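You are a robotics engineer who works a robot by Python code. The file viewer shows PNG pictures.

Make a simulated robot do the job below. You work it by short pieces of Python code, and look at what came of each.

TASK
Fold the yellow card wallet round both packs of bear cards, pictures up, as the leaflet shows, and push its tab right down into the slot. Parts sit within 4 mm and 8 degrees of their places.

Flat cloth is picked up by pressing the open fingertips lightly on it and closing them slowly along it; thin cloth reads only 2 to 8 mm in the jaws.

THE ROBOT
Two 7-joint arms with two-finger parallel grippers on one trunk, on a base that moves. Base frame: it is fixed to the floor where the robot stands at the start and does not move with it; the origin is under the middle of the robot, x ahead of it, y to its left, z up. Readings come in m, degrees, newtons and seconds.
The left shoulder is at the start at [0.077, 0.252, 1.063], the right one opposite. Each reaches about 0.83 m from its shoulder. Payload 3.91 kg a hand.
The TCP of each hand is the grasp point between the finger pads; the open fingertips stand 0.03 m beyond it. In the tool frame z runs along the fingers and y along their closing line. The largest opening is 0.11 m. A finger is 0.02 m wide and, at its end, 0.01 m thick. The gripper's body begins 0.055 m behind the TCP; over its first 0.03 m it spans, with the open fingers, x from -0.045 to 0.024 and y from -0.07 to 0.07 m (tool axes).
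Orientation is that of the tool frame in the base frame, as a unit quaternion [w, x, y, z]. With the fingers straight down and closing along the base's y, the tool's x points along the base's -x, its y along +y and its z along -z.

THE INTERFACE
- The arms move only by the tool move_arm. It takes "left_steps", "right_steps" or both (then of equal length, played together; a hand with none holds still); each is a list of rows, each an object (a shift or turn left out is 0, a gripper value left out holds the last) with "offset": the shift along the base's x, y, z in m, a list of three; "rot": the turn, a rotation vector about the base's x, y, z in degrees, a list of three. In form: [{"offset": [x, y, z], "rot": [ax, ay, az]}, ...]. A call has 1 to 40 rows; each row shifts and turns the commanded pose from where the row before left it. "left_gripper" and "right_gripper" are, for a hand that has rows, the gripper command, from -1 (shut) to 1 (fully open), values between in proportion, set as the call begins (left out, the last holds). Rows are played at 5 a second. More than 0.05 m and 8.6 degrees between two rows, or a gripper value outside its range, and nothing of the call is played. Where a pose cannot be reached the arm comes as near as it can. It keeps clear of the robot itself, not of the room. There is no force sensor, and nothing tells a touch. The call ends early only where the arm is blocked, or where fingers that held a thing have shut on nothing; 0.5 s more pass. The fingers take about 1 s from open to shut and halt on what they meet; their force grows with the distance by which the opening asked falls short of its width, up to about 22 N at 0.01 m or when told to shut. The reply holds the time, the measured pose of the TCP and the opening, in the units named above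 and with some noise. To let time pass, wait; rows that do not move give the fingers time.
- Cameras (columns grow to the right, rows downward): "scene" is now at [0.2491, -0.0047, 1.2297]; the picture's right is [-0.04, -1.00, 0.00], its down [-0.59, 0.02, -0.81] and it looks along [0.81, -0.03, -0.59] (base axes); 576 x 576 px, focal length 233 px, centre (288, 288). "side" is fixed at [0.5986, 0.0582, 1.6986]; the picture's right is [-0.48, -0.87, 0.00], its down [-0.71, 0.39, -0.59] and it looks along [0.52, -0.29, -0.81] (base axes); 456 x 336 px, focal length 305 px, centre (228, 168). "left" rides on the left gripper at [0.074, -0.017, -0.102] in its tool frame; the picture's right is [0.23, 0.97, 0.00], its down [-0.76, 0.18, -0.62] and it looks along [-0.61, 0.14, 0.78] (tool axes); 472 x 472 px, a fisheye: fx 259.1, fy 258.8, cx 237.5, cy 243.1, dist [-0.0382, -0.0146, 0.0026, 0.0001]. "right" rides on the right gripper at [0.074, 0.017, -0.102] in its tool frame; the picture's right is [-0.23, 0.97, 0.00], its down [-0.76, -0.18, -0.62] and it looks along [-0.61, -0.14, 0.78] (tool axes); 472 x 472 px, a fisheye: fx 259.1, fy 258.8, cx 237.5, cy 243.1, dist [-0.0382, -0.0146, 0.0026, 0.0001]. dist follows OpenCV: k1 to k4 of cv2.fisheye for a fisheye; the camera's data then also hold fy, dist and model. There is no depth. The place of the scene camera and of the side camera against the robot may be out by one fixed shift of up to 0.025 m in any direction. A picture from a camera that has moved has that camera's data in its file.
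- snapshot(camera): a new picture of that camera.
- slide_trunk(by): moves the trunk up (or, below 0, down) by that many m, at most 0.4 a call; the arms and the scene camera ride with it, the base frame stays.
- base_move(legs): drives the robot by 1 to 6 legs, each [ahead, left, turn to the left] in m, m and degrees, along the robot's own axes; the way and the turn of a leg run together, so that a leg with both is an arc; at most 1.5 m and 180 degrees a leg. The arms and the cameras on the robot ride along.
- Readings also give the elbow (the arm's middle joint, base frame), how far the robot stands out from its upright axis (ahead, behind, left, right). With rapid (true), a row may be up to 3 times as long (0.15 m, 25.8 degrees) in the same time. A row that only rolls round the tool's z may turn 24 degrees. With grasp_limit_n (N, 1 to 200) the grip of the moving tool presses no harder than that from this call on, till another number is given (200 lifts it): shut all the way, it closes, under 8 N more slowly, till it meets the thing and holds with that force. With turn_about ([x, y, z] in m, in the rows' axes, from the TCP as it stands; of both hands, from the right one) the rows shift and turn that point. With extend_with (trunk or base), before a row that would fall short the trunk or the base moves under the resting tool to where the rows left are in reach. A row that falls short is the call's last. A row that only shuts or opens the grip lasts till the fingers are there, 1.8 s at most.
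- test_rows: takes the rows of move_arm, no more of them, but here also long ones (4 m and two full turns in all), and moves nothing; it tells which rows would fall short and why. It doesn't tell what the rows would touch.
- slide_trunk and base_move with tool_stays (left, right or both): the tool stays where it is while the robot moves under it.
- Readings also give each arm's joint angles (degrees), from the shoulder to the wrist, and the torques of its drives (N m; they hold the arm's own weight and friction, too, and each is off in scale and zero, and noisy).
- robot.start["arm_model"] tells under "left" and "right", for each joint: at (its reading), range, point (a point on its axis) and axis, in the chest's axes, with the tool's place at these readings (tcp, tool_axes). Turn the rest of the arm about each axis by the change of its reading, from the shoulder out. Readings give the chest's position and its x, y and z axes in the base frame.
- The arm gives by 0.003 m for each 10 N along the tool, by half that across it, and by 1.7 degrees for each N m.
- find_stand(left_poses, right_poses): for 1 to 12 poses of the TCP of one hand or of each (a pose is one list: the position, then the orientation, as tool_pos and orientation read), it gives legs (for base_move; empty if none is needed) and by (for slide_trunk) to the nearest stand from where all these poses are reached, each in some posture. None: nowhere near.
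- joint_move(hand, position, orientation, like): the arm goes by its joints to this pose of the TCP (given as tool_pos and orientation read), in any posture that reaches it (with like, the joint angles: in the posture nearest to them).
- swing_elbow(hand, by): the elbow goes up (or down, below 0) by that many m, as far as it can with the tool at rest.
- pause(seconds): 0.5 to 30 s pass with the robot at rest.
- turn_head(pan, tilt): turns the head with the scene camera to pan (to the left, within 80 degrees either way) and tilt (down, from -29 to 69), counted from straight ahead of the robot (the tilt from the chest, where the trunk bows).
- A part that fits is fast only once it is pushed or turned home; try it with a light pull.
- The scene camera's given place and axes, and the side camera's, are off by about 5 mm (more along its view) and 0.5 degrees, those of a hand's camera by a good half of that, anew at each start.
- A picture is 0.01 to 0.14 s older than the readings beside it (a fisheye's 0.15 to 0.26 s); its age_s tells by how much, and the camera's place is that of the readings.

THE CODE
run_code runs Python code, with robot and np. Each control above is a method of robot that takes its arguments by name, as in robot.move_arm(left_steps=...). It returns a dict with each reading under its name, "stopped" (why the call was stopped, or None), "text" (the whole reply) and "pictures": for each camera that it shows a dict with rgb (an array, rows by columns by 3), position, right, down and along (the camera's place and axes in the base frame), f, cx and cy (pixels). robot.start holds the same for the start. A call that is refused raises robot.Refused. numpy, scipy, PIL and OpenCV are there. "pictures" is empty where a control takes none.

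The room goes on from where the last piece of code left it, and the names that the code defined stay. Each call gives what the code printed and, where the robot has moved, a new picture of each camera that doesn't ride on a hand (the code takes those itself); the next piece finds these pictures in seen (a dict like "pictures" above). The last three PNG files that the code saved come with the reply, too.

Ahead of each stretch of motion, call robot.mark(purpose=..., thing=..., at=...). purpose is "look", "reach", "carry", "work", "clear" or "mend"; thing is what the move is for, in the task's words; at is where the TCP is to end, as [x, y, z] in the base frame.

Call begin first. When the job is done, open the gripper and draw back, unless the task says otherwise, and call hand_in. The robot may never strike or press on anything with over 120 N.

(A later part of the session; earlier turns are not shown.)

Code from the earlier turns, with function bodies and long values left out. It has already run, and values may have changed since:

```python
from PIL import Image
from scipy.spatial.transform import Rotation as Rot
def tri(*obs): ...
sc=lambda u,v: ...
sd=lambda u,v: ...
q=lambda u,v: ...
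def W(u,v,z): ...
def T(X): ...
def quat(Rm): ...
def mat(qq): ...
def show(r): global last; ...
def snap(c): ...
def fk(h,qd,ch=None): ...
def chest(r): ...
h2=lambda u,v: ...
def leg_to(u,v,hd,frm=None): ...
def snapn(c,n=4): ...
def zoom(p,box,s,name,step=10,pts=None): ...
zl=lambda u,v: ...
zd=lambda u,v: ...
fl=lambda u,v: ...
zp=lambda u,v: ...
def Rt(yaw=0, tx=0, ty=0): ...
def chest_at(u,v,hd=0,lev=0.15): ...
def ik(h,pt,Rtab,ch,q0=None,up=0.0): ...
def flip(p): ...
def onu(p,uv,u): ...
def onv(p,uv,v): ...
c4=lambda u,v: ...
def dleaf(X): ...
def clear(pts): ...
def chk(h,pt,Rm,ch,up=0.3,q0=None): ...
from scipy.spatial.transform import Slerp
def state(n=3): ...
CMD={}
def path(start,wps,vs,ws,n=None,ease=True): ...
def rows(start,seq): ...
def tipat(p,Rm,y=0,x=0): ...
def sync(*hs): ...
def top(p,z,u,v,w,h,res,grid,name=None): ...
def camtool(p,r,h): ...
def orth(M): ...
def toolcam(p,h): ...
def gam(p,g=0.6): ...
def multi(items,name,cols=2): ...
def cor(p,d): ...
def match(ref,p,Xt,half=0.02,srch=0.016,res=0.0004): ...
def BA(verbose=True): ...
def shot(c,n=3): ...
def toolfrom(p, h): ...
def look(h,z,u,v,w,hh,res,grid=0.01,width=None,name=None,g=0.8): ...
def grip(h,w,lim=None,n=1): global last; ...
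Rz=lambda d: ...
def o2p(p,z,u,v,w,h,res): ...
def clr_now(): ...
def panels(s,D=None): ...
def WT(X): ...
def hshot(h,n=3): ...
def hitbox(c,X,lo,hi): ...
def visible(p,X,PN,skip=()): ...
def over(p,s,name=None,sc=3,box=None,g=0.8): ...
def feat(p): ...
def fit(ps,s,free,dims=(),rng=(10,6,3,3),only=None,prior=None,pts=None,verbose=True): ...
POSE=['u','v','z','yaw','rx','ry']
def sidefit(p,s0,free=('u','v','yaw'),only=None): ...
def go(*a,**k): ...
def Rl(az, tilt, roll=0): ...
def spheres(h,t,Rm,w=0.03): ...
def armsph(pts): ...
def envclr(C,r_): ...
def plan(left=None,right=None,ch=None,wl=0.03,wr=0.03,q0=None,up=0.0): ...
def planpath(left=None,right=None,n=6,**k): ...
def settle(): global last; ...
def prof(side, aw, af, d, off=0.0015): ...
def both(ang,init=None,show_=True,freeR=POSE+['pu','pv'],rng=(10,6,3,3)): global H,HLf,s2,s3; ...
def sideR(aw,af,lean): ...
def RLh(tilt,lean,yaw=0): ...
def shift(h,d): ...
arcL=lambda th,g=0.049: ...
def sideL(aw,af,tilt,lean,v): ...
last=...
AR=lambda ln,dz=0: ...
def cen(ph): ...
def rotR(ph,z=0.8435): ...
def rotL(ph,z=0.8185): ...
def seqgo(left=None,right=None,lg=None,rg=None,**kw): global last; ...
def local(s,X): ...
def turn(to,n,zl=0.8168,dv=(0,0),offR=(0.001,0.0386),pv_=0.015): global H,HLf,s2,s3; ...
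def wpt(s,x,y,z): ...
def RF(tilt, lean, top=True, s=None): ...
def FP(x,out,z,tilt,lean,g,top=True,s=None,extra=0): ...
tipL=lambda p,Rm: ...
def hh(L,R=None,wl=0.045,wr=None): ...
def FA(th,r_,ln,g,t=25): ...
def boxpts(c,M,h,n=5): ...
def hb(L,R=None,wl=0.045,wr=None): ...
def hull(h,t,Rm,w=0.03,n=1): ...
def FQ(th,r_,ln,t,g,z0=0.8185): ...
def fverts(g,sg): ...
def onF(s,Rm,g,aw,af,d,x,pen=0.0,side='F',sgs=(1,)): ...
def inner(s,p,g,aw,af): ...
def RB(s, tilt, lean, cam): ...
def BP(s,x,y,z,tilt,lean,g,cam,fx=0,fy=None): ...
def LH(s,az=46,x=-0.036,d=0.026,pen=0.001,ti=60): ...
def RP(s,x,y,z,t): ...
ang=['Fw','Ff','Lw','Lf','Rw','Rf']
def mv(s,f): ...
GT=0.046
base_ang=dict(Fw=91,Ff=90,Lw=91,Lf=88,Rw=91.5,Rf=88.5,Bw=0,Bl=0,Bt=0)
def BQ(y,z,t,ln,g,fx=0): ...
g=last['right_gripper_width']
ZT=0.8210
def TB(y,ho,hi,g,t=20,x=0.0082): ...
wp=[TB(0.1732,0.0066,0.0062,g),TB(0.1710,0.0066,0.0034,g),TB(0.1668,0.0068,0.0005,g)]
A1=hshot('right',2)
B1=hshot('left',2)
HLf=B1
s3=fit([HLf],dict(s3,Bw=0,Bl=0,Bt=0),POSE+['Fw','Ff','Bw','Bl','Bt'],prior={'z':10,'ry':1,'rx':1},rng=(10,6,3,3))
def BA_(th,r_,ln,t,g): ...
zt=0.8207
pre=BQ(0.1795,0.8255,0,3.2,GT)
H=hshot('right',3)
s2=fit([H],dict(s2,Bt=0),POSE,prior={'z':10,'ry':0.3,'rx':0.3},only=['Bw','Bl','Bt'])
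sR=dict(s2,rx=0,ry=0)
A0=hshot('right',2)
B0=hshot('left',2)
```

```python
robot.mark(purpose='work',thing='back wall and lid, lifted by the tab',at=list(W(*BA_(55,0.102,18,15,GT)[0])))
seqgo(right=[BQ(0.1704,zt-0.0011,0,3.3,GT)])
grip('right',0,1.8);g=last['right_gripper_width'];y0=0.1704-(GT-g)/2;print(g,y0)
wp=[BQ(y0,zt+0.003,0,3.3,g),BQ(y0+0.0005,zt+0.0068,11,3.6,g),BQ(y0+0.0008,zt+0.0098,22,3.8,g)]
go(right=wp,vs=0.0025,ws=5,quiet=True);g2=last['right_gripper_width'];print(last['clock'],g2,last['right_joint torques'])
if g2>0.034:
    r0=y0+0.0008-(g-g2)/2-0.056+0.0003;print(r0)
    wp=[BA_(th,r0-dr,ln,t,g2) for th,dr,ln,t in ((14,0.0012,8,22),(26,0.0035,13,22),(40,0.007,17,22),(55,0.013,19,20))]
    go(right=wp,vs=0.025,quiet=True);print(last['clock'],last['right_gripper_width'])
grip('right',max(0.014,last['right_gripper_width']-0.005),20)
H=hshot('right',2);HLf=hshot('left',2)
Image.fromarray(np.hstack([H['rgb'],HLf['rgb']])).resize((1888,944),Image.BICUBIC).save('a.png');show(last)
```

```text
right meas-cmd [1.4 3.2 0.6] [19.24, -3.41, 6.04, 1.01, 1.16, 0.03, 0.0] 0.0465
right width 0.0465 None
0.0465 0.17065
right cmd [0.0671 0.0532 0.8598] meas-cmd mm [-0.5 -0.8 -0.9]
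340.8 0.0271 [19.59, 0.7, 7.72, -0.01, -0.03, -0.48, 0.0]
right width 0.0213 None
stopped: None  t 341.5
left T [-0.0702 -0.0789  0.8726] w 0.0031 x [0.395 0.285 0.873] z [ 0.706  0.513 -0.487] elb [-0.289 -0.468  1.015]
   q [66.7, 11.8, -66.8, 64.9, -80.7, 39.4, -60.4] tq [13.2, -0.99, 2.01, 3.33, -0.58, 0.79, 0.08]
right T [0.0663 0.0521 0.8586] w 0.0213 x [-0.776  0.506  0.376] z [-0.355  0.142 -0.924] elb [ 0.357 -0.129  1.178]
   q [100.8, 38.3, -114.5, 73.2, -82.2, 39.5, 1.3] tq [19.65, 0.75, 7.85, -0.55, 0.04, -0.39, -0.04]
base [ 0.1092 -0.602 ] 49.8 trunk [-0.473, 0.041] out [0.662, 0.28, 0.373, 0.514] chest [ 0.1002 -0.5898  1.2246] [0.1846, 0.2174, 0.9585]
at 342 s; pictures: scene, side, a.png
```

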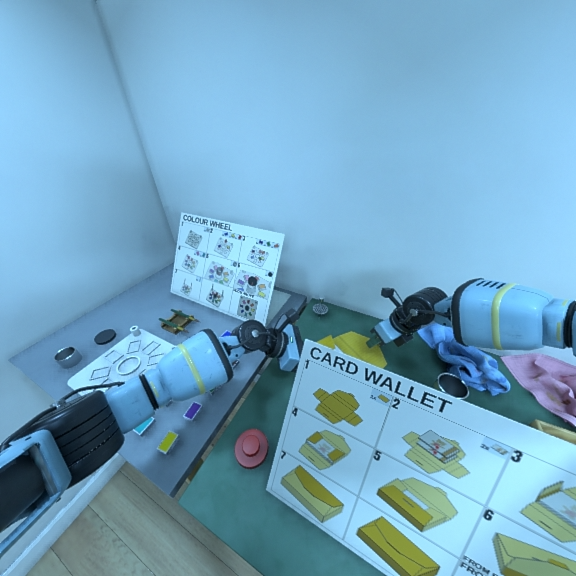

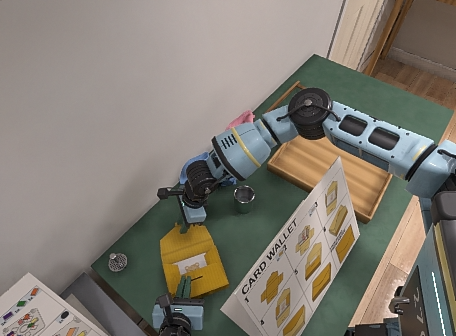

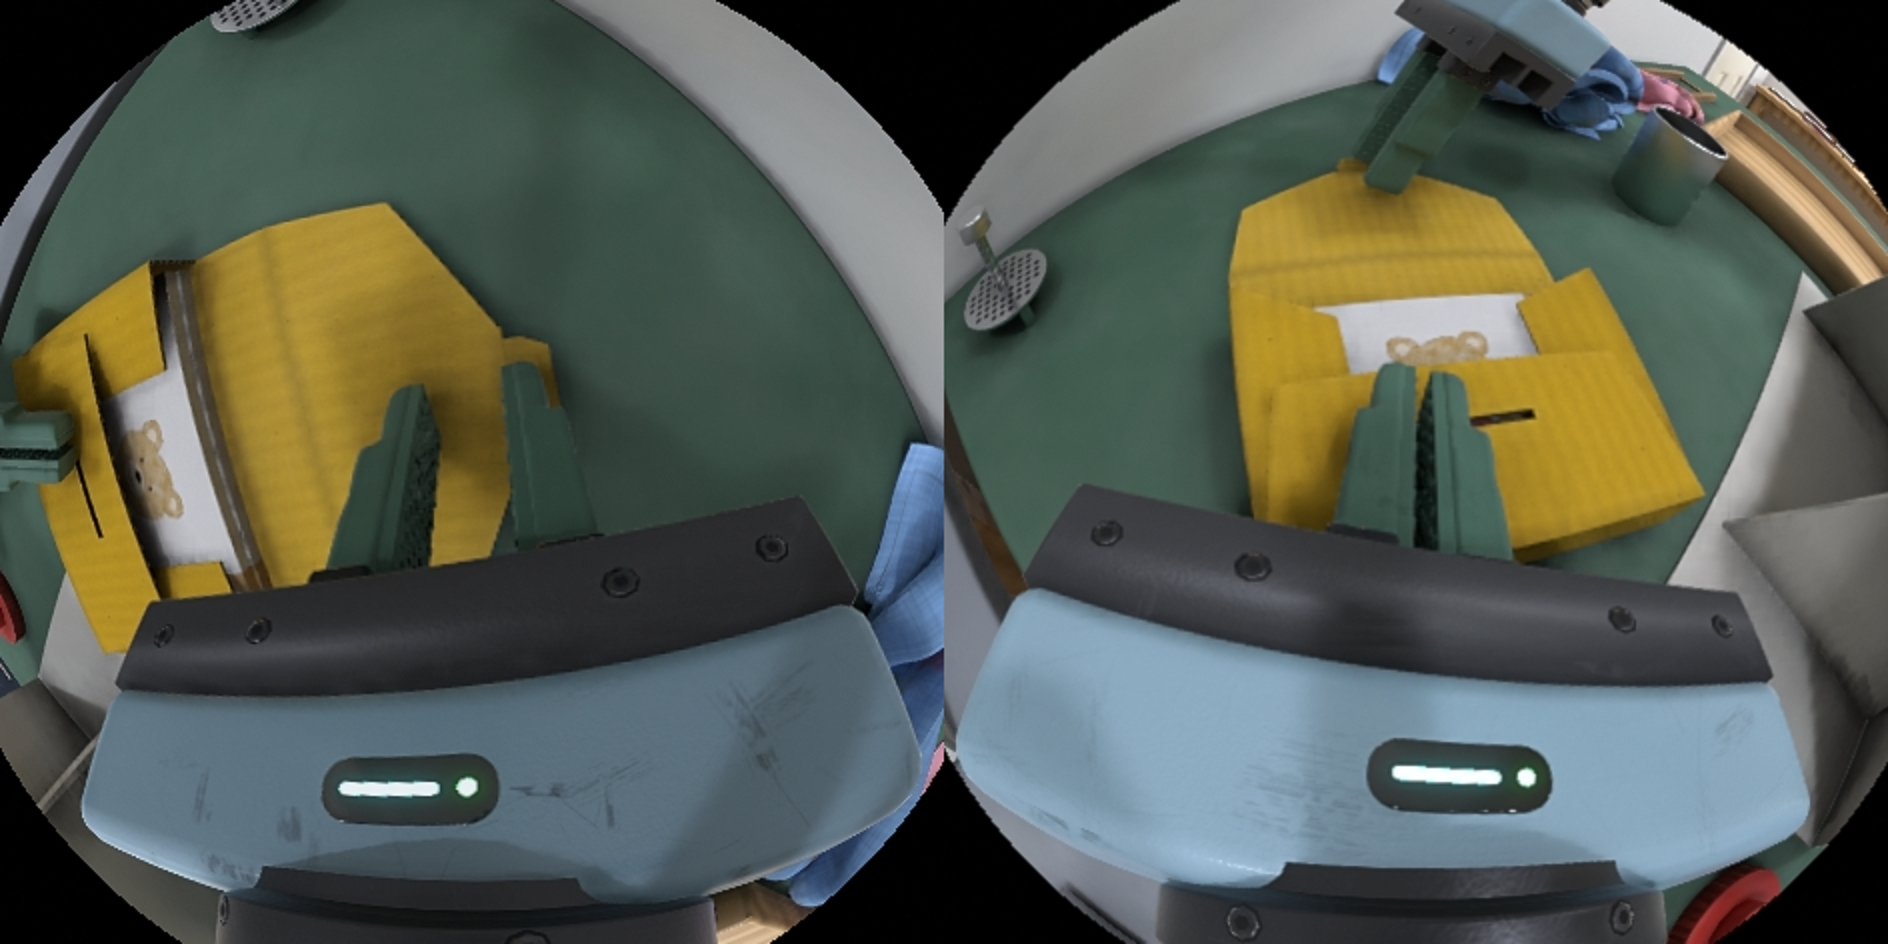

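```python
s2=fit([H],dict(s2,Bt=0),POSE,prior={'z':10,'ry':0.3,'rx':0.3},only=['Bw','Bl','Bt'])
robot.mark(purpose='mend',thing='tab of the wallet',at=list(W(*BQ(0.171,zt-0.002,0,3.3,GT)[0])))
go(right=[BQ(0.176,0.8295,10,3.3,GT),BQ(0.1785,0.825,0,3.3,GT)],rg=GT,vs=0.008,quiet=True)
go(right=[BQ(0.1755,zt-0.0015,0,3.3,GT),BQ(0.1702,zt-0.0023,0,3.3,GT)],vs=0.0025,quiet=True);show(last);clr_now()
A0=hshot('right',2);B0=hshot('left',2);multi([(A0,(170,130,330,290),5,None),(B0,(180,40,300,160),800/120,None)],'b.png')
```

```text
n 59 med 0.21 u=-22.9(0.9) v=-69.0(0.2) z=821.2(1.4) yaw=-31.8(0.3) rx=0.0(0.2) ry=-0.0(0.2)
right cmd [0.0613 0.0652 0.8563] meas-cmd mm [-1.8 -1.5 -0.5]
right cmd [0.057  0.0582 0.8497] meas-cmd mm [0.7 2.9 2.2]
stopped: None  t 344.4
left T [-0.07   -0.0789  0.8726] w 0.0027 x [0.396 0.285 0.873] z [ 0.705  0.514 -0.488] elb [-0.289 -0.468  1.015]
   q [66.7, 11.8, -66.7, 64.8, -80.7, 39.4, -60.5] tq [12.95, -0.93, 1.83, 2.9, -0.59, 0.83, 0.1]
right T [0.0577 0.0611 0.8519] w 0.0475 x [-0.853  0.522  0.002] z [-0.027 -0.04  -0.999] elb [ 0.26  -0.135  1.163]
   q [98.7, 21.3, -114.3, 46.3, -72.9, 65.8, -9.7] tq [17.93, -2.19, 5.28, 0.92, 1.14, 0.04, 0.06]
base [ 0.1092 -0.602 ] 49.8 trunk [-0.473, 0.041] out [0.714, 0.28, 0.373, 0.423] chest [ 0.1006 -0.5899  1.2247] [0.1845, 0.217, 0.9586]
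left leaflet clearance 0.102
right leaflet clearance 0.025
at 344 s; pictures: scene, side, b.png
```

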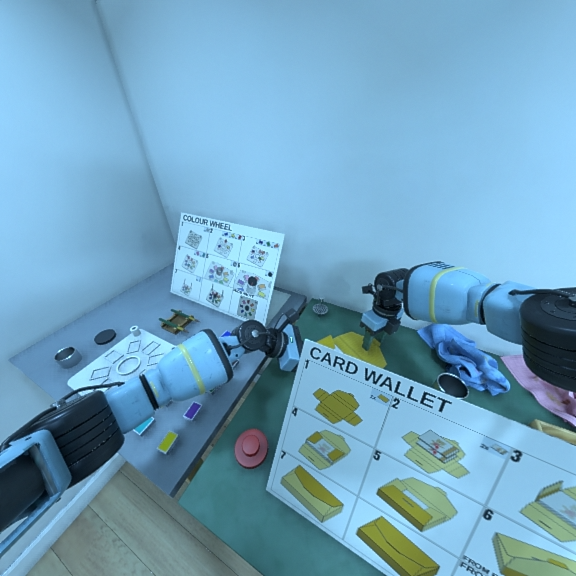

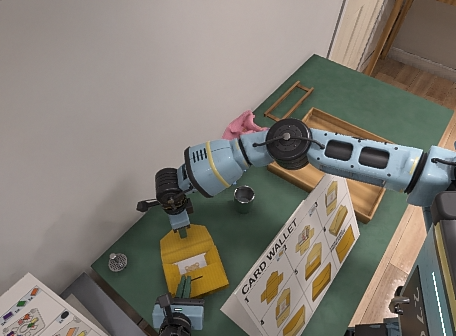

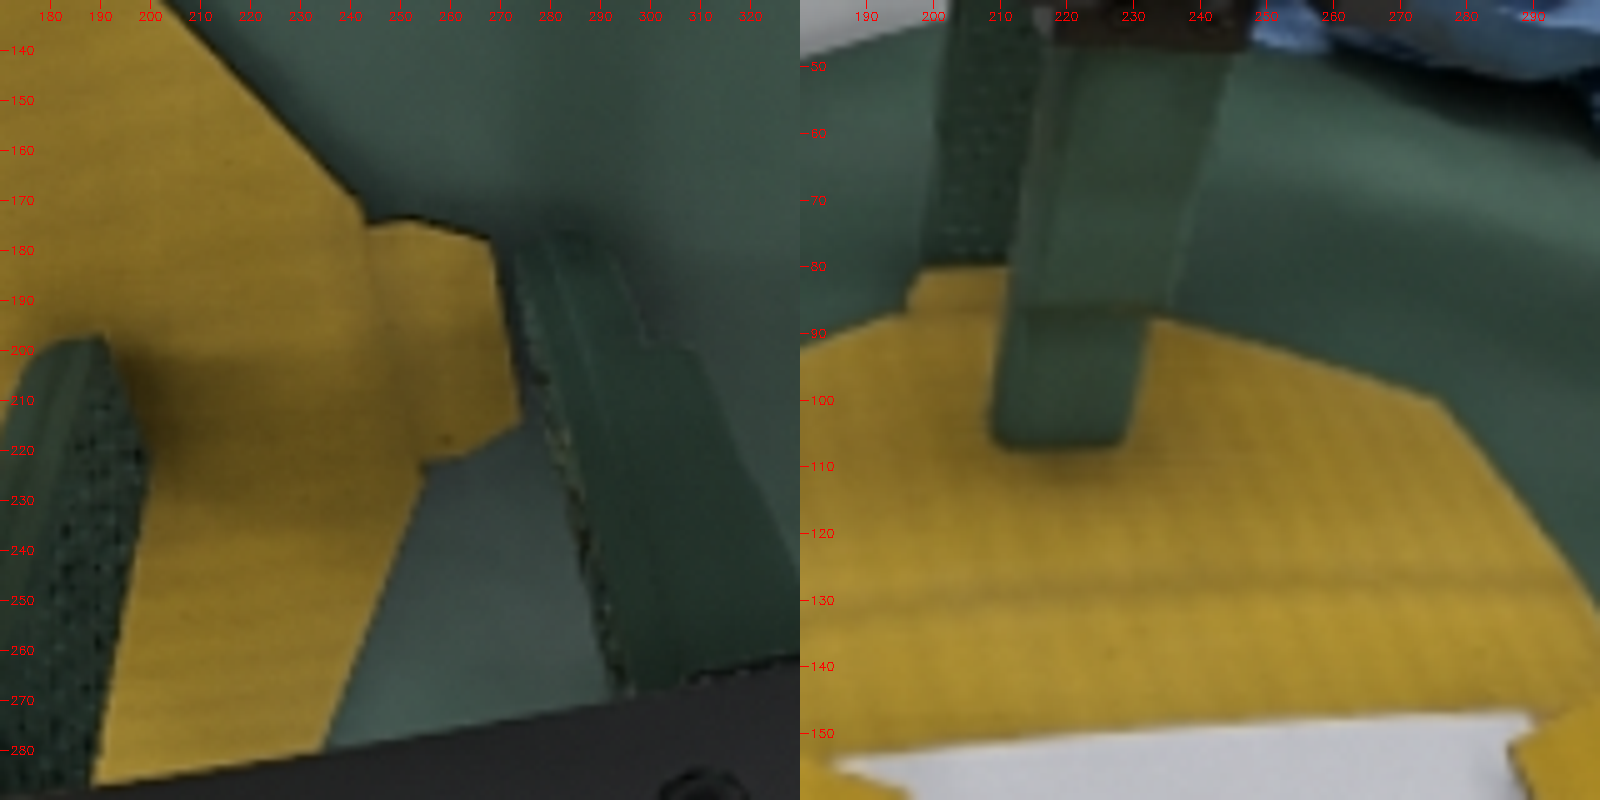

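```python
robot.mark(purpose='work',thing='back wall and lid, lifted by the tab',at=list(W(*BA_(55,0.102,18,15,GT)[0])))
Y1=0.1672
go(right=BQ(Y1,zt-0.0021,0,3.4,GT),vs=0.002,quiet=True);A0=hshot('right',1)
grip('right',0,2);g=last['right_gripper_width'];y0=Y1-(GT-g)/2-0.001;print(g,y0,last['right_joint torques'],(T(last['right_tool_pos'])-CMD['right'][0])*1000)
wp=[BQ(y0,zt+0.0025,0,3.4,g),BQ(y0-0.0005,zt+0.0068,11,3.6,g),BQ(y0-0.001,zt+0.0098,22,3.8,g)]
go(right=wp,vs=0.0025,ws=5,quiet=True);g2=last['right_gripper_width'];print(last['clock'],g2,last['right_joint torques'])
if g2>g-0.012:
    r0=y0-0.001-(g-g2)/2-0.056+0.0003;print(r0)
    wp=[BA_(th,r0-dr,ln,t,g2) for th,dr,ln,t in ((14,0.0012,8,22),(26,0.0035,13,22),(40,0.007,17,22),(55,0.013,19,20))]
    go(right=wp,vs=0.025,quiet=True);print(last['clock'],last['right_gripper_width'])
grip('right',max(0.014,last['right_gripper_width']-0.005),20)
H=hshot('right',2);HLf=hshot('left',2)
Image.fromarray(np.hstack([H['rgb'],HLf['rgb']])).resize((1888,944),Image.BICUBIC).save('a.png');show(last);zoom(A0,(170,130,330,290),4,'b.png')
```

```text
right cmd [0.0554 0.0557 0.8499] meas-cmd mm [1.5 2.9 0.8]
right width 0.0351 None
0.0351 0.16074999999999998 [17.93, -3.03, 5.93, 1.46, 1.31, 0.23, -0.05] [1.6962 2.6123 0.5888]
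right cmd [0.064  0.0481 0.8594] meas-cmd mm [-1.9  0.   0.6]
352.9 0.0288 [19.07, -1.02, 7.65, 0.95, 0.27, -0.48, 0.01]
0.10089999999999996
right cmd [0.0411 0.0128 0.924 ] meas-cmd mm [-1.7 -2.2 -1.1]
355.4 0.0162
right width 0.0147 None
stopped: None  t 356.4
left T [-0.0684 -0.0793  0.8708] w 0.0027 x [0.395 0.285 0.873] z [ 0.706  0.513 -0.487] elb [-0.289 -0.467  1.017]
   q [66.5, 11.6, -66.8, 64.5, -80.7, 39.4, -60.7] tq [14.21, -1.07, 2.66, 4.04, -0.41, 0.72, 0.09]
right T [0.0391 0.0129 0.9226] w 0.0147 x [-0.743  0.587  0.321] z [-0.451 -0.085 -0.889] elb [ 0.373 -0.129  1.192]
   q [102.8, 40.7, -106.8, 76.9, -67.0, 50.3, -2.9] tq [19.31, 0.67, 8.42, -0.2, 0.25, -0.34, -0.03]
base [ 0.1092 -0.602 ] 49.8 trunk [-0.473, 0.041] out [0.661, 0.28, 0.372, 0.522] chest [ 0.1005 -0.5899  1.2253] [0.1835, 0.2159, 0.959]
at 356 s; pictures: scene, side, a.png, b.png
```

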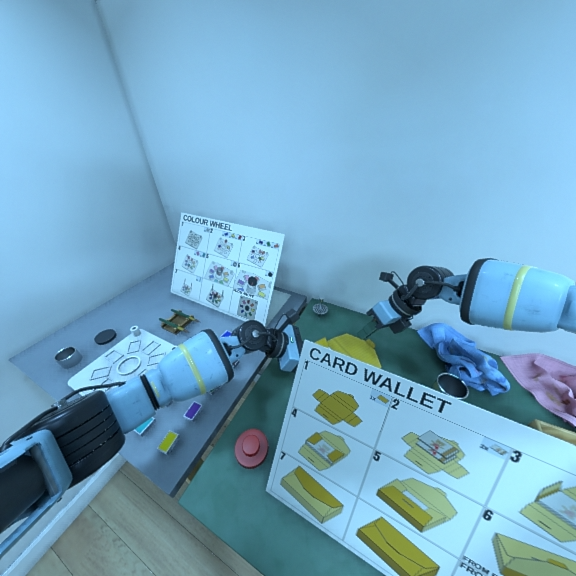

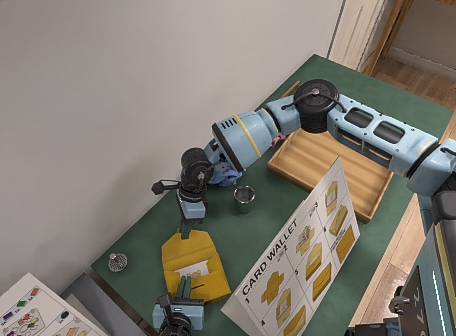

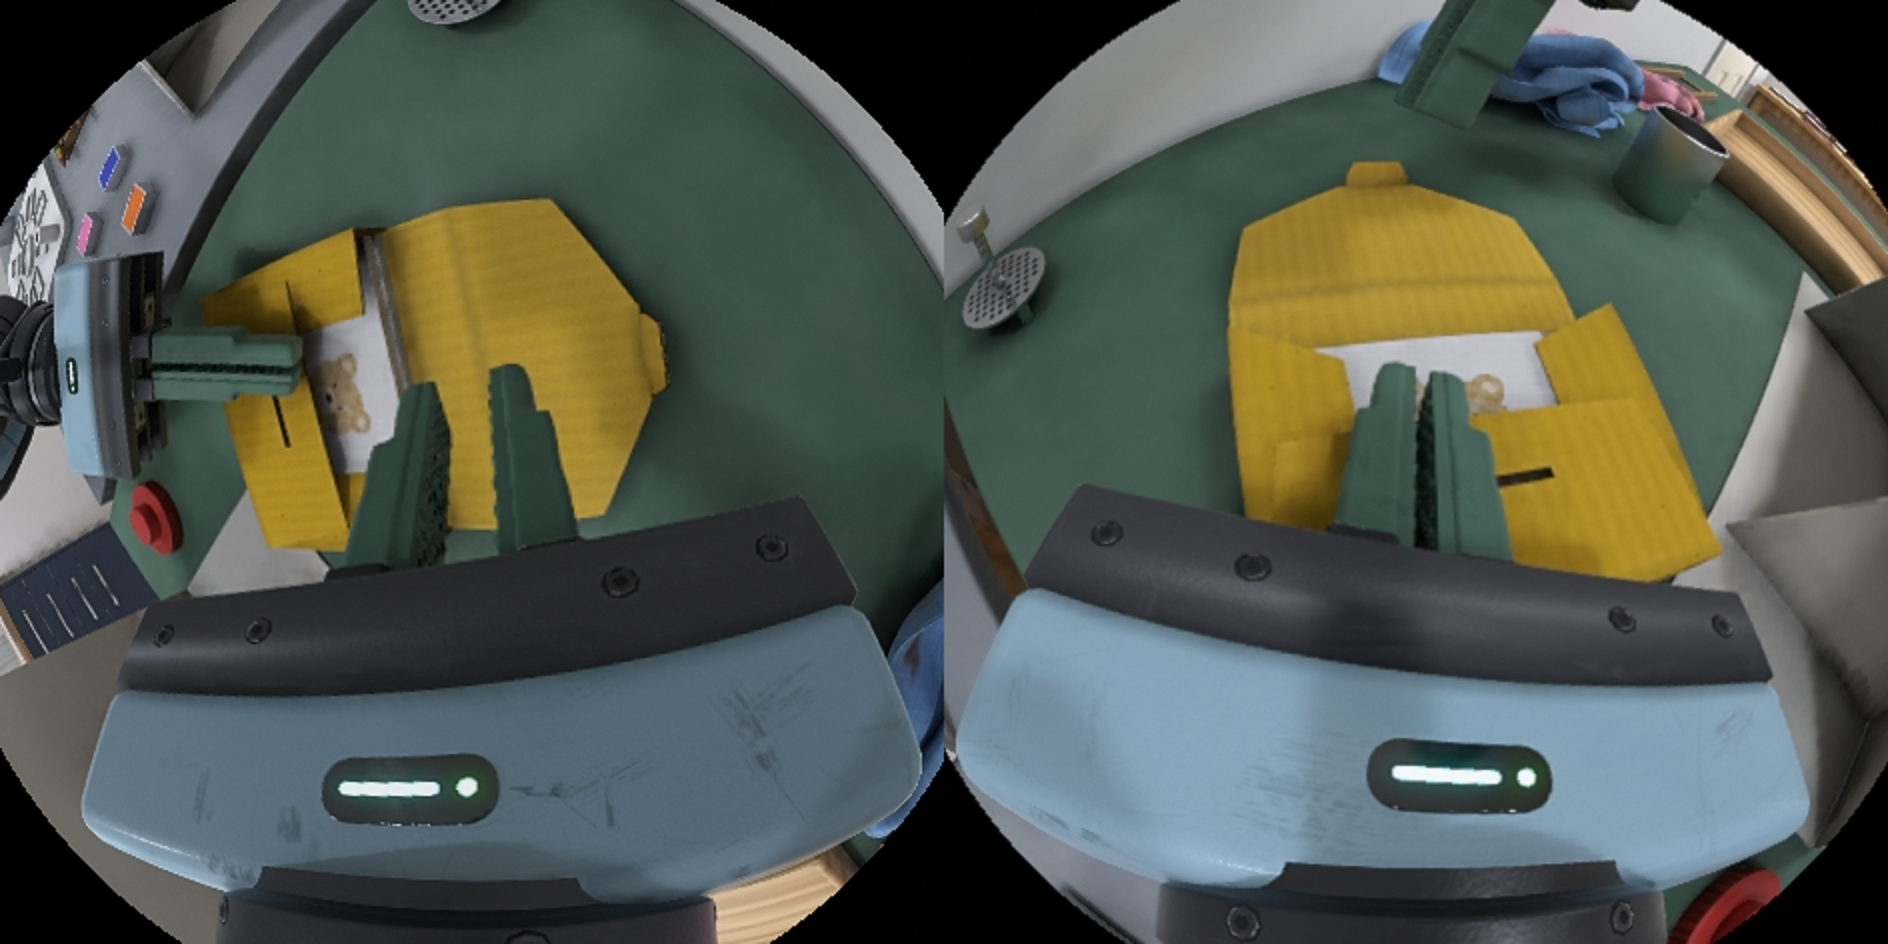

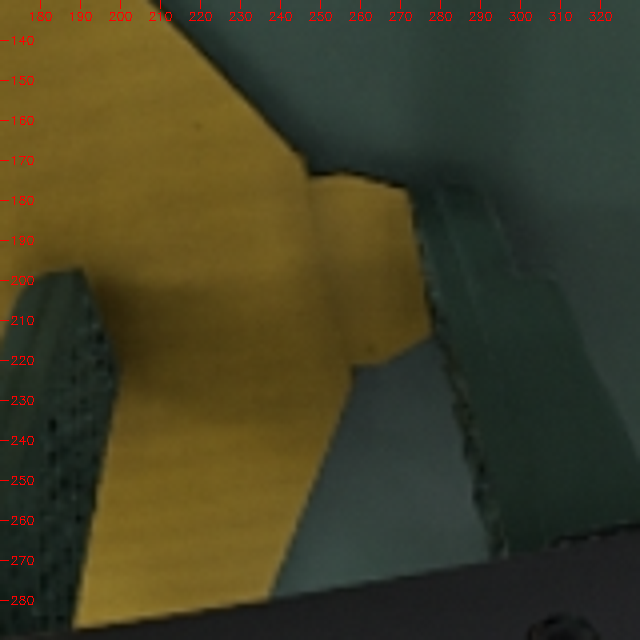

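```python
s3=fit([HLf],dict(s3,u=-31.5,v=-84,yaw=-32.5,Ff=97,Lw=88,Lf=108,Rw=84,Rf=110,Bw=0,Bl=2,Bt=40),POSE+['Fw','Ff','Bw','Bl','Bt','Lw','Lf','Rw','Rf','pu','pv'],prior={'z':10,'ry':1,'rx':1},rng=(12,8,6,3,3))
s2=fit([H],dict(s3,u=s3['u']+2,v=s3['v']+2,z=821),POSE+['Bw','Bl','Bt'],prior={'z':10,'ry':0.5,'rx':0.5},rng=(10,6,3,3))
over(H,s2,'a.png');over(HLf,s3,'b.png')
print(wpt(s3,0.0765,-0.0575,0),[local(s3,CMD['left'][0]+CMD['left'][1]@[-0.0095,y,0.03]) for y in (-0.009,0.009)])
D_=shot('side');zoom(D_,(140,220,270,336),7,'c.png')
```

```text
n 298 med 0.09 u=-36.9(0.5) v=-87.6(0.5) z=817.4(0.6) yaw=-33.1(0.2) rx=-0.6(0.3) ry=0.6(0.2) Fw=90.0(1.4) Ff=94.2(1.0) Bw=4.1(1.6) Bl=-1.5(1.9) Bt=38.5(6.9) Lw=91.0(0.9) Lf=106.2(1.5) Rw=90.5(1.1) Rf=107.1(1.9) pu=-1.4(30.0) pv=-0.9(0.6)
n 322 med 0.1 u=-35.8(0.1) v=-86.6(0.1) z=820.0(0.2) yaw=-32.8(0.1) rx=0.4(0.2) ry=-0.2(0.3) Bw=5.1(3.0) Bl=-2.7(5.3) Bt=52.2(3.3)
[-0.0043 -0.1776  0.    ] [array([-32.2,  12. ,  27.2]), array([-15.4,   5.6,  27.2])]
at 356 s; pictures: a.png, b.png, c.png
```

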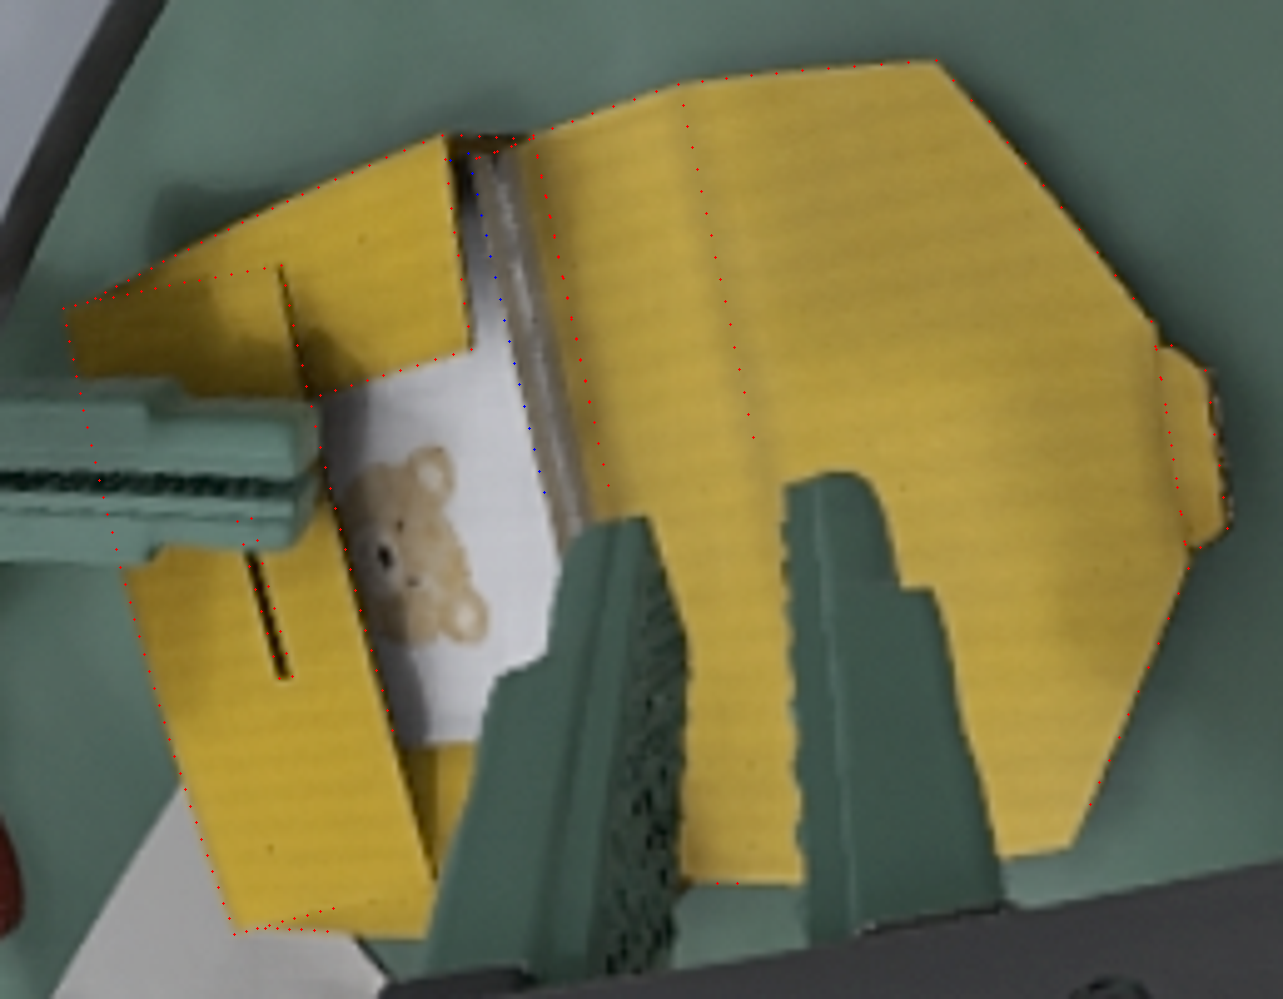

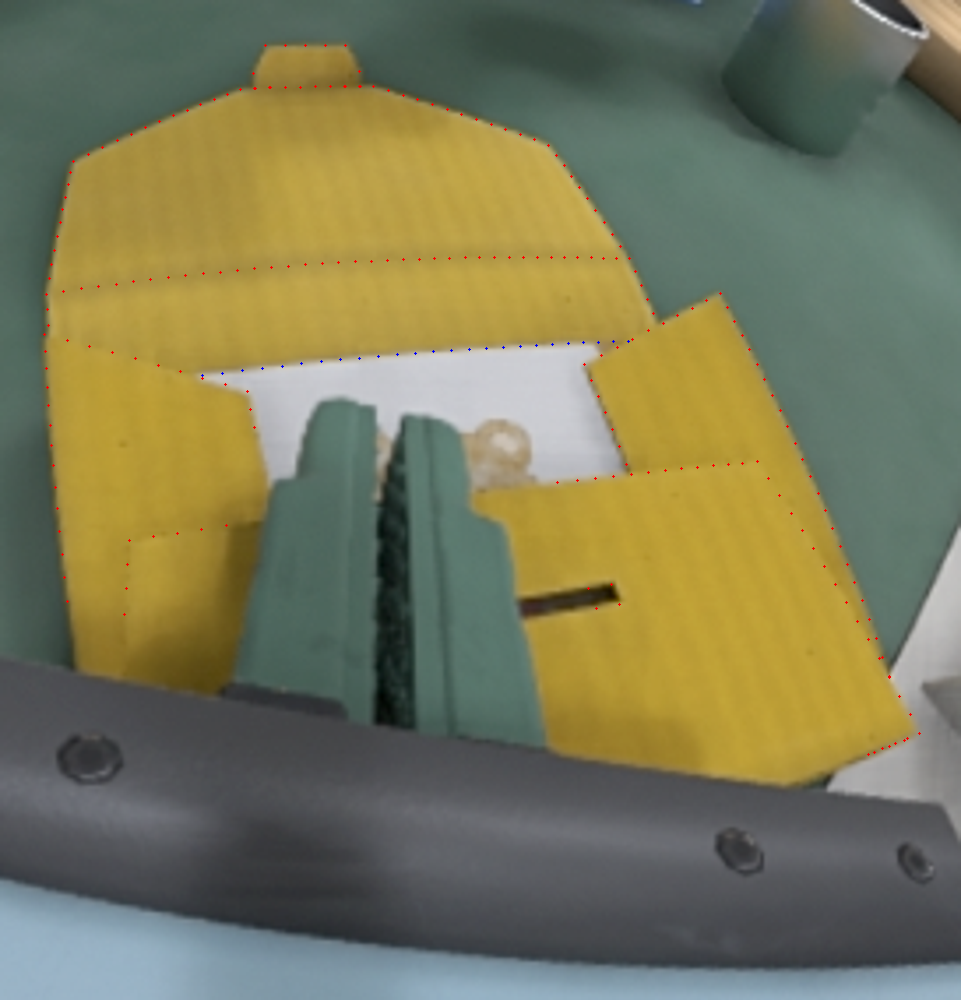

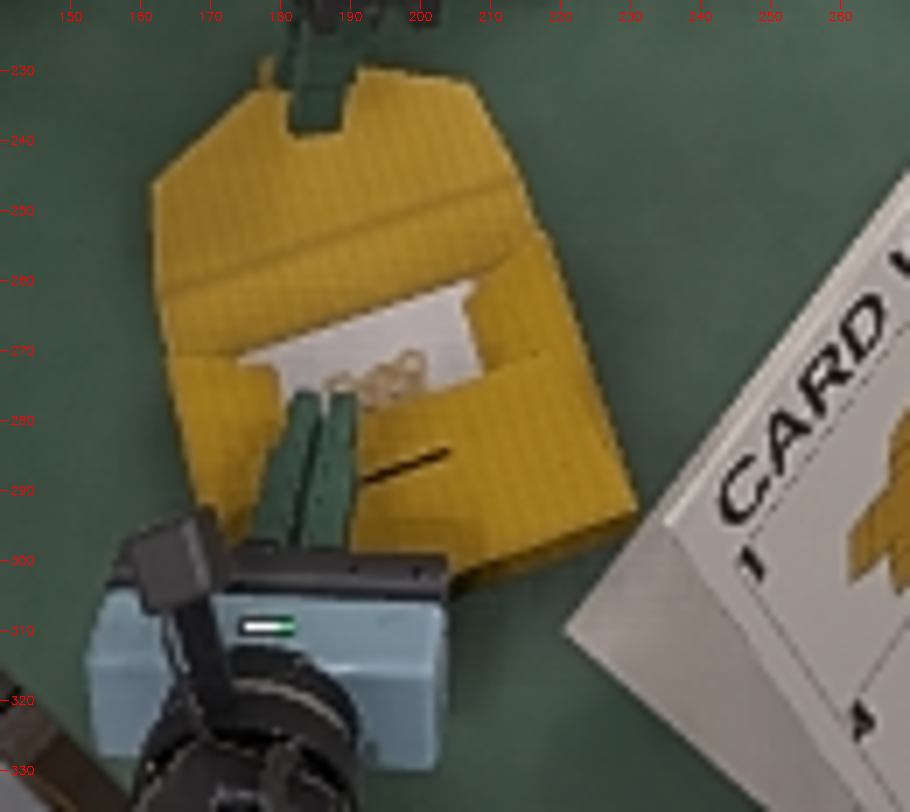

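```python
sR=dict(s2);P=panels(sR)['Bt'];cr=local(dict(sR,z=821),P[:2].mean(0));tp=local(dict(sR,z=821),P[3:5].mean(0));print(cr,tp)
P=panels(s3)['Bt'];print(local(s3,P[:2].mean(0)),local(s3,P[3:5].mean(0)))
def BC(s,y,z,t,ln,x=0): return BP(s,x,y,z,t,ln,0,-1)
pg=BC(sR,0.1655,0.8315,0,9)
wp=[BC(sR,0.168,0.856,3,10),BC(sR,0.1672,0.8425,0,9)]
planpath(right=wp+[pg],n=4,wr=0.026);print([round(hull('right',*p,0.026)[:,1].max(),3) for p in wp])
robot.mark(purpose='reach',thing='tab of the wallet',at=list(W(*pg[0])))
go(right=wp+[pg],rg=0.026,vs=0.012,quiet=True);settle();clr_now();show(last)
H=hshot('right',2);HLf=hshot('left',2);multi([(H,(170,130,330,290),5,None),(HLf,(170,30,290,150),800/120,None)],'b.png')
s2=fit([H],s2,POSE+['Bw','Bl','Bt'],prior={'z':10,'ry':0.5,'rx':0.5},rng=(6,3,3))
```

```text
[  0.  161.    6.1] [  0.  168.9  17.5]
[  0.  161.1   3.4] [  0.  171.7  12.4]
r [ 102.   37. -107.   70.  -68.   56.   -5.]  {} | hands 135
r [ 101.   32. -108.   61.  -69.   62.   -7.]  {} | hands 142
r [ 100.   27. -108.   51.  -70.   68.  -11.]  {'wall': 27} | hands 150
r [  97.   22. -108.   43.  -70.   70.  -13.]  {'leaf': 24, 'wall': 26} | hands 134
[np.float64(0.153), np.float64(0.154)]
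right cmd [0.0564 0.0564 0.8611] meas-cmd mm [-2.  -1.9 -0.5]
left leaflet clearance 0.102
right leaflet clearance 0.022
stopped: None  t 359.3
left T [-0.0684 -0.0793  0.8708] w 0.0027 x [0.395 0.285 0.873] z [ 0.706  0.513 -0.487] elb [-0.289 -0.467  1.017]
   q [66.5, 11.6, -66.8, 64.5, -80.6, 39.4, -60.7] tq [13.91, -0.94, 2.85, 3.75, -0.42, 0.76, 0.06]
right T [0.0543 0.0545 0.8606] w 0.0256 x [-0.839  0.544  0.004] z [-0.091 -0.132 -0.987] elb [ 0.261 -0.134  1.158]
   q [97.6, 21.6, -111.2, 43.1, -67.6, 69.1, -13.5] tq [22.26, 0.76, 5.48, -1.3, 0.14, 0.04, -0.03]
base [ 0.1092 -0.602 ] 49.8 trunk [-0.473, 0.041] out [0.718, 0.28, 0.372, 0.422] chest [ 0.1005 -0.5899  1.2253] [0.1834, 0.2159, 0.959]
n 275 med 0.12 u=-34.5(0.2) v=-87.1(0.3) z=819.7(0.2) yaw=-32.4(0.1) rx=0.4(0.1) ry=-0.7(0.3) Bw=6.2(2.7) Bl=-4.9(4.1) Bt=52.7(2.3)
at 359 s; pictures: scene, side, b.png
```

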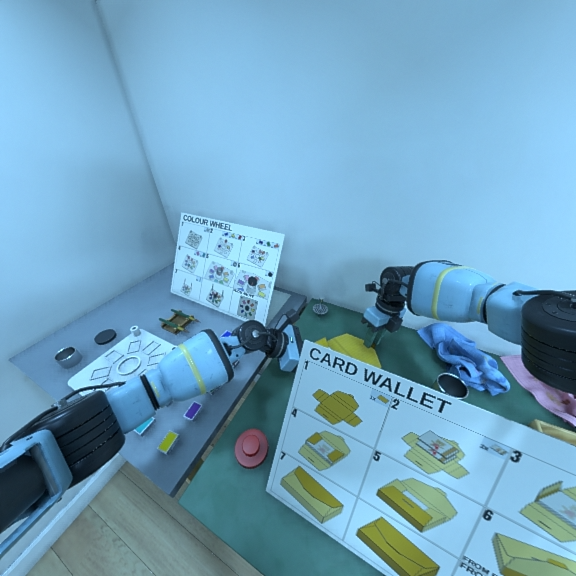

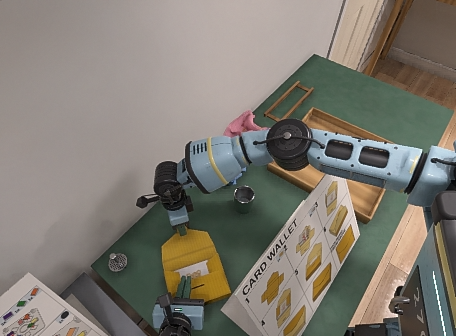

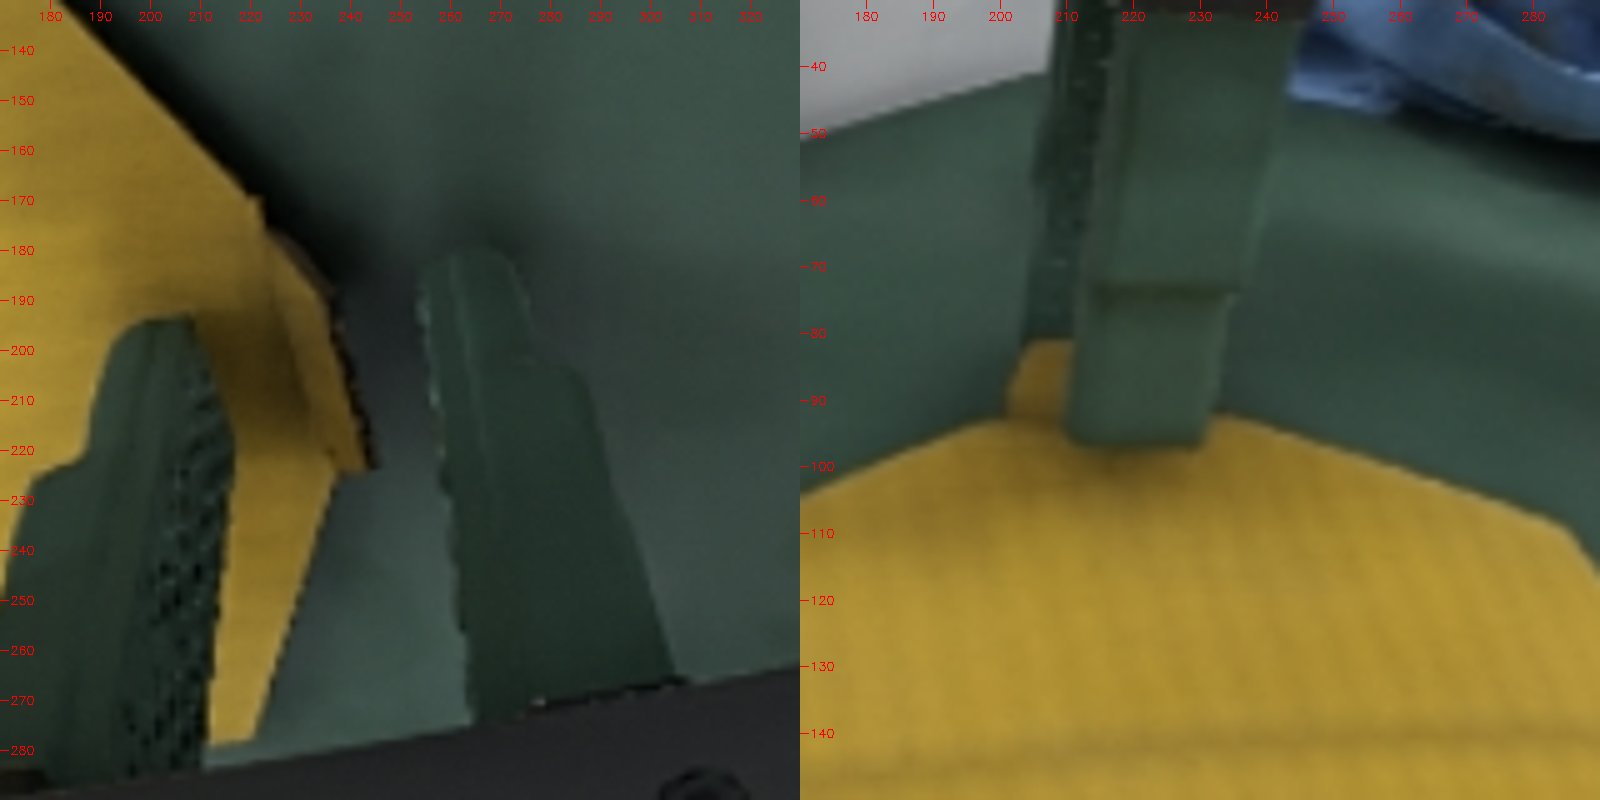

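```python
robot.mark(purpose='reach',thing='tab of the wallet',at=list(W(*pg[0])))
grip('right',0,200)
H=hshot('right',3);HLf=hshot('left',3);multi([(H,(170,130,330,290),5,None),(HLf,(170,30,290,150),800/120,None)],'b.png')
s2=fit([H],dict(s2,Bt=78),POSE+['Bw','Bl'],prior={'z':10,'ry':0.5,'rx':0.5},rng=(8,6,3,3))
s3=fit([HLf],dict(s3,Bt=78),POSE+['Bw','Bl','Ff'],prior={'z':10,'ry':0.5,'rx':0.5},rng=(8,6,3,3))
c=panels(s2)['Bt'][:2].mean(0);print(c,1000*CMD['right'][1].T@(c-CMD['right'][0]),local(s3,panels(s3)['Bt'][:2].mean(0)))
```

```text
right width 0.0009 None
n 256 med 0.1 u=-32.2(0.3) v=-84.2(0.6) z=819.5(0.4) yaw=-32.5(0.1) rx=0.7(0.2) ry=-0.8(0.2) Bw=5.1(3.0) Bl=-4.7(4.8)
n 280 med 0.07 u=-36.6(0.1) v=-87.0(0.2) z=817.5(0.2) yaw=-33.0(0.1) rx=-0.7(0.2) ry=0.5(0.2) Bw=2.4(1.0) Bl=-1.3(1.4) Ff=94.3(0.5)
[0.0542 0.0516 0.8259] [-0.778   0.3717 35.6414] [  0.  161.2   0.4]
at 360 s; pictures: scene, side, b.png
```

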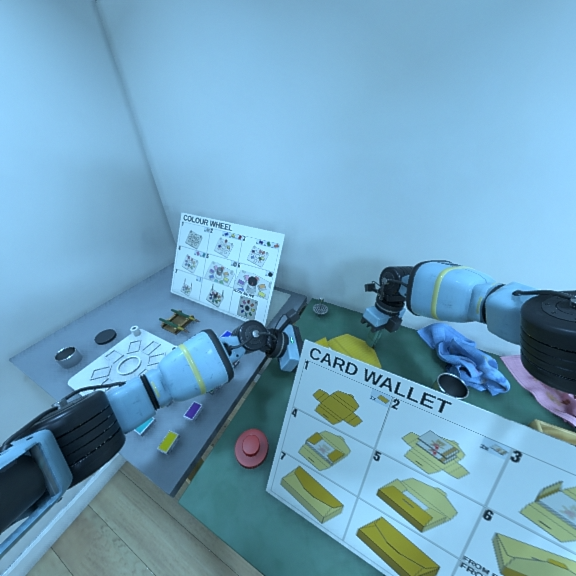

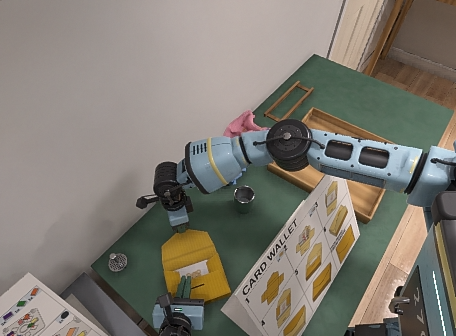

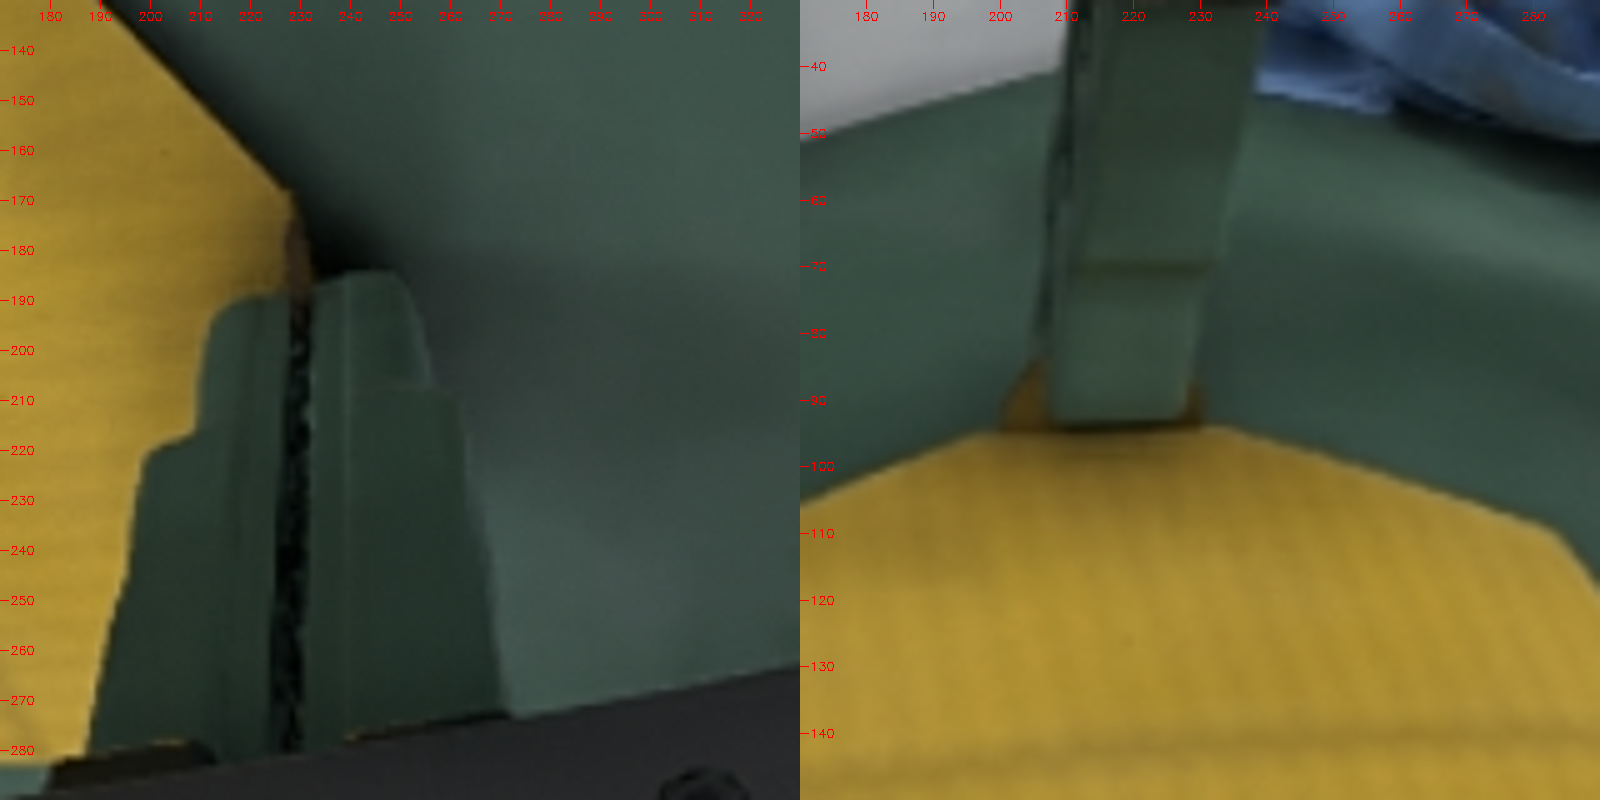

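```python
DC=0.0356
def BT(c,s,t,ln): Rm=RB(s,t,ln,-1); return (np.array(c)-Rm@[0,0,DC],Rm)
sT=dict(s3,u=-6,v=-42,yaw=-28.5,z=819.6,rx=0,ry=0)
c0=CMD['right'][0]+CMD['right'][1]@[0,0,DC];c1=wpt(sT,0,0.1625,0.8255)
L0=CMD['left'];L1=LH(sT,az=37,x=-0.037,d=0.026,pen=0.0005)
w=np.array([0.4,0.8,1,1,1,1,1,1,1,0.8,0.4]);fs_=np.cumsum(w)/w.sum()
SR=[BT(c0+(c1-c0)*f,dict(sT,yaw=-32.8+4.3*f),0,9-41*min(1,f*1.15)) for f in fs_]
sl=Slerp([0,1],Rot.from_matrix([L0[1],L1[1]]))
SL=[(L0[0]+(L1[0]-L0[0])*[f**1.5,f**1.5,min(1,f*4)],sl(min(f,1)).as_matrix()) for f in fs_]
for i in (1,3,6,10): plan(SL[i],SR[i],wl=0.003,wr=0.001)
robot.mark(purpose='work',thing='tab of the wallet, folded over',at=list(W(*SR[-1][0])))
seqgo(SL,SR);settle();clr_now();show(last)
H=hshot('right',3);HLf=hshot('left',3)
s3=fit([HLf],dict(sT,Ff=90,Lf=88,Rf=88,Bw=2,Bl=0,Bt=120),POSE+['Bw','Bl']+ang,prior={'z':10,'ry':0.5,'rx':0.5},rng=(12,8,6,3,3));over(HLf,s3,'b.png')
s2=fit([H],s3,POSE+['Bw','Bl'],prior={'z':10,'ry':0.5,'rx':0.5},rng=(8,6,3,3));over(H,s2,'a.png')
```

```text
l [ 67.  12. -68.  64. -81.  39. -59.]  {} | r [  99.   22. -113.   48.  -74.   67.   -8.]  {'leaf': 33, 'wall': 33} | hands 127
l [ 67.  11. -66.  64. -82.  40. -59.]  {} | r [ 101.   22. -117.   54.  -84.   64.    2.]  {} | hands 115
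l [ 68.  10. -66.  62. -82.  40. -60.]  {} | r [ 102.   20. -121.   60. -101.   64.   16.]  {} | hands 85
l [ 68.   8. -65.  58. -81.  41. -62.]  {} | r [ 102.   18. -124.   61. -111.   65.   22.]  {'leaf': 38, 'table': 36} | hands 65
left meas-cmd [-1.2  0.1  0.9] [17.11, -2.82, 4.25, 4.95, 0.13, 0.38, 0.05] 0.0031
right meas-cmd [-0.8 -1.8 -1.2] [21.21, 0.68, 5.2, -2.77, -0.68, 0.4, -0.12] 0.0009
left leaflet clearance 0.112
right leaflet clearance 0.034
stopped: None  t 363.2
left T [-0.074  -0.0584  0.8752] w 0.0031 x [0.395 0.294 0.871] z [ 0.696  0.523 -0.492] elb [-0.276 -0.456  1.024]
   q [68.4, 8.6, -65.7, 58.7, -79.6, 40.6, -62.6] tq [17.29, -2.69, 4.12, 4.74, 0.01, 0.24, 0.07]
right T [0.0619 0.0825 0.8546] w 0.0009 x [-0.878  0.478  0.001] z [ 0.249  0.46  -0.852] elb [ 0.246 -0.137  1.176]
   q [102.2, 18.0, -124.2, 61.0, -110.3, 64.8, 22.6] tq [21.46, 0.78, 5.23, -2.69, -0.68, 0.34, -0.07]
base [ 0.1092 -0.602 ] 49.8 trunk [-0.473, 0.041] out [0.691, 0.28, 0.355, 0.412] chest [ 0.1001 -0.5895  1.2248] [0.1844, 0.2172, 0.9586]
n 359 med 0.12 u=-7.0(0.3) v=-42.3(0.2) z=820.4(0.4) yaw=-28.9(0.2) rx=-0.1(0.3) ry=0.3(0.3) Bw=0.1(1.4) Bl=1.3(2.0) Fw=90.7(1.3) Ff=91.1(0.7) Lw=85.3(0.9) Lf=86.8(2.2) Rw=91.0(0.8) Rf=89.0(1.2)
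n 81 med 0.22 u=-3.7(0.6) v=-40.3(0.4) z=826.6(1.1) yaw=-28.4(0.3) rx=-5.3(0.9) ry=2.0(0.8) Bw=9.5(13.7) Bl=-1.8(18.7)
at 363 s; pictures: scene, side, b.png, a.png
```

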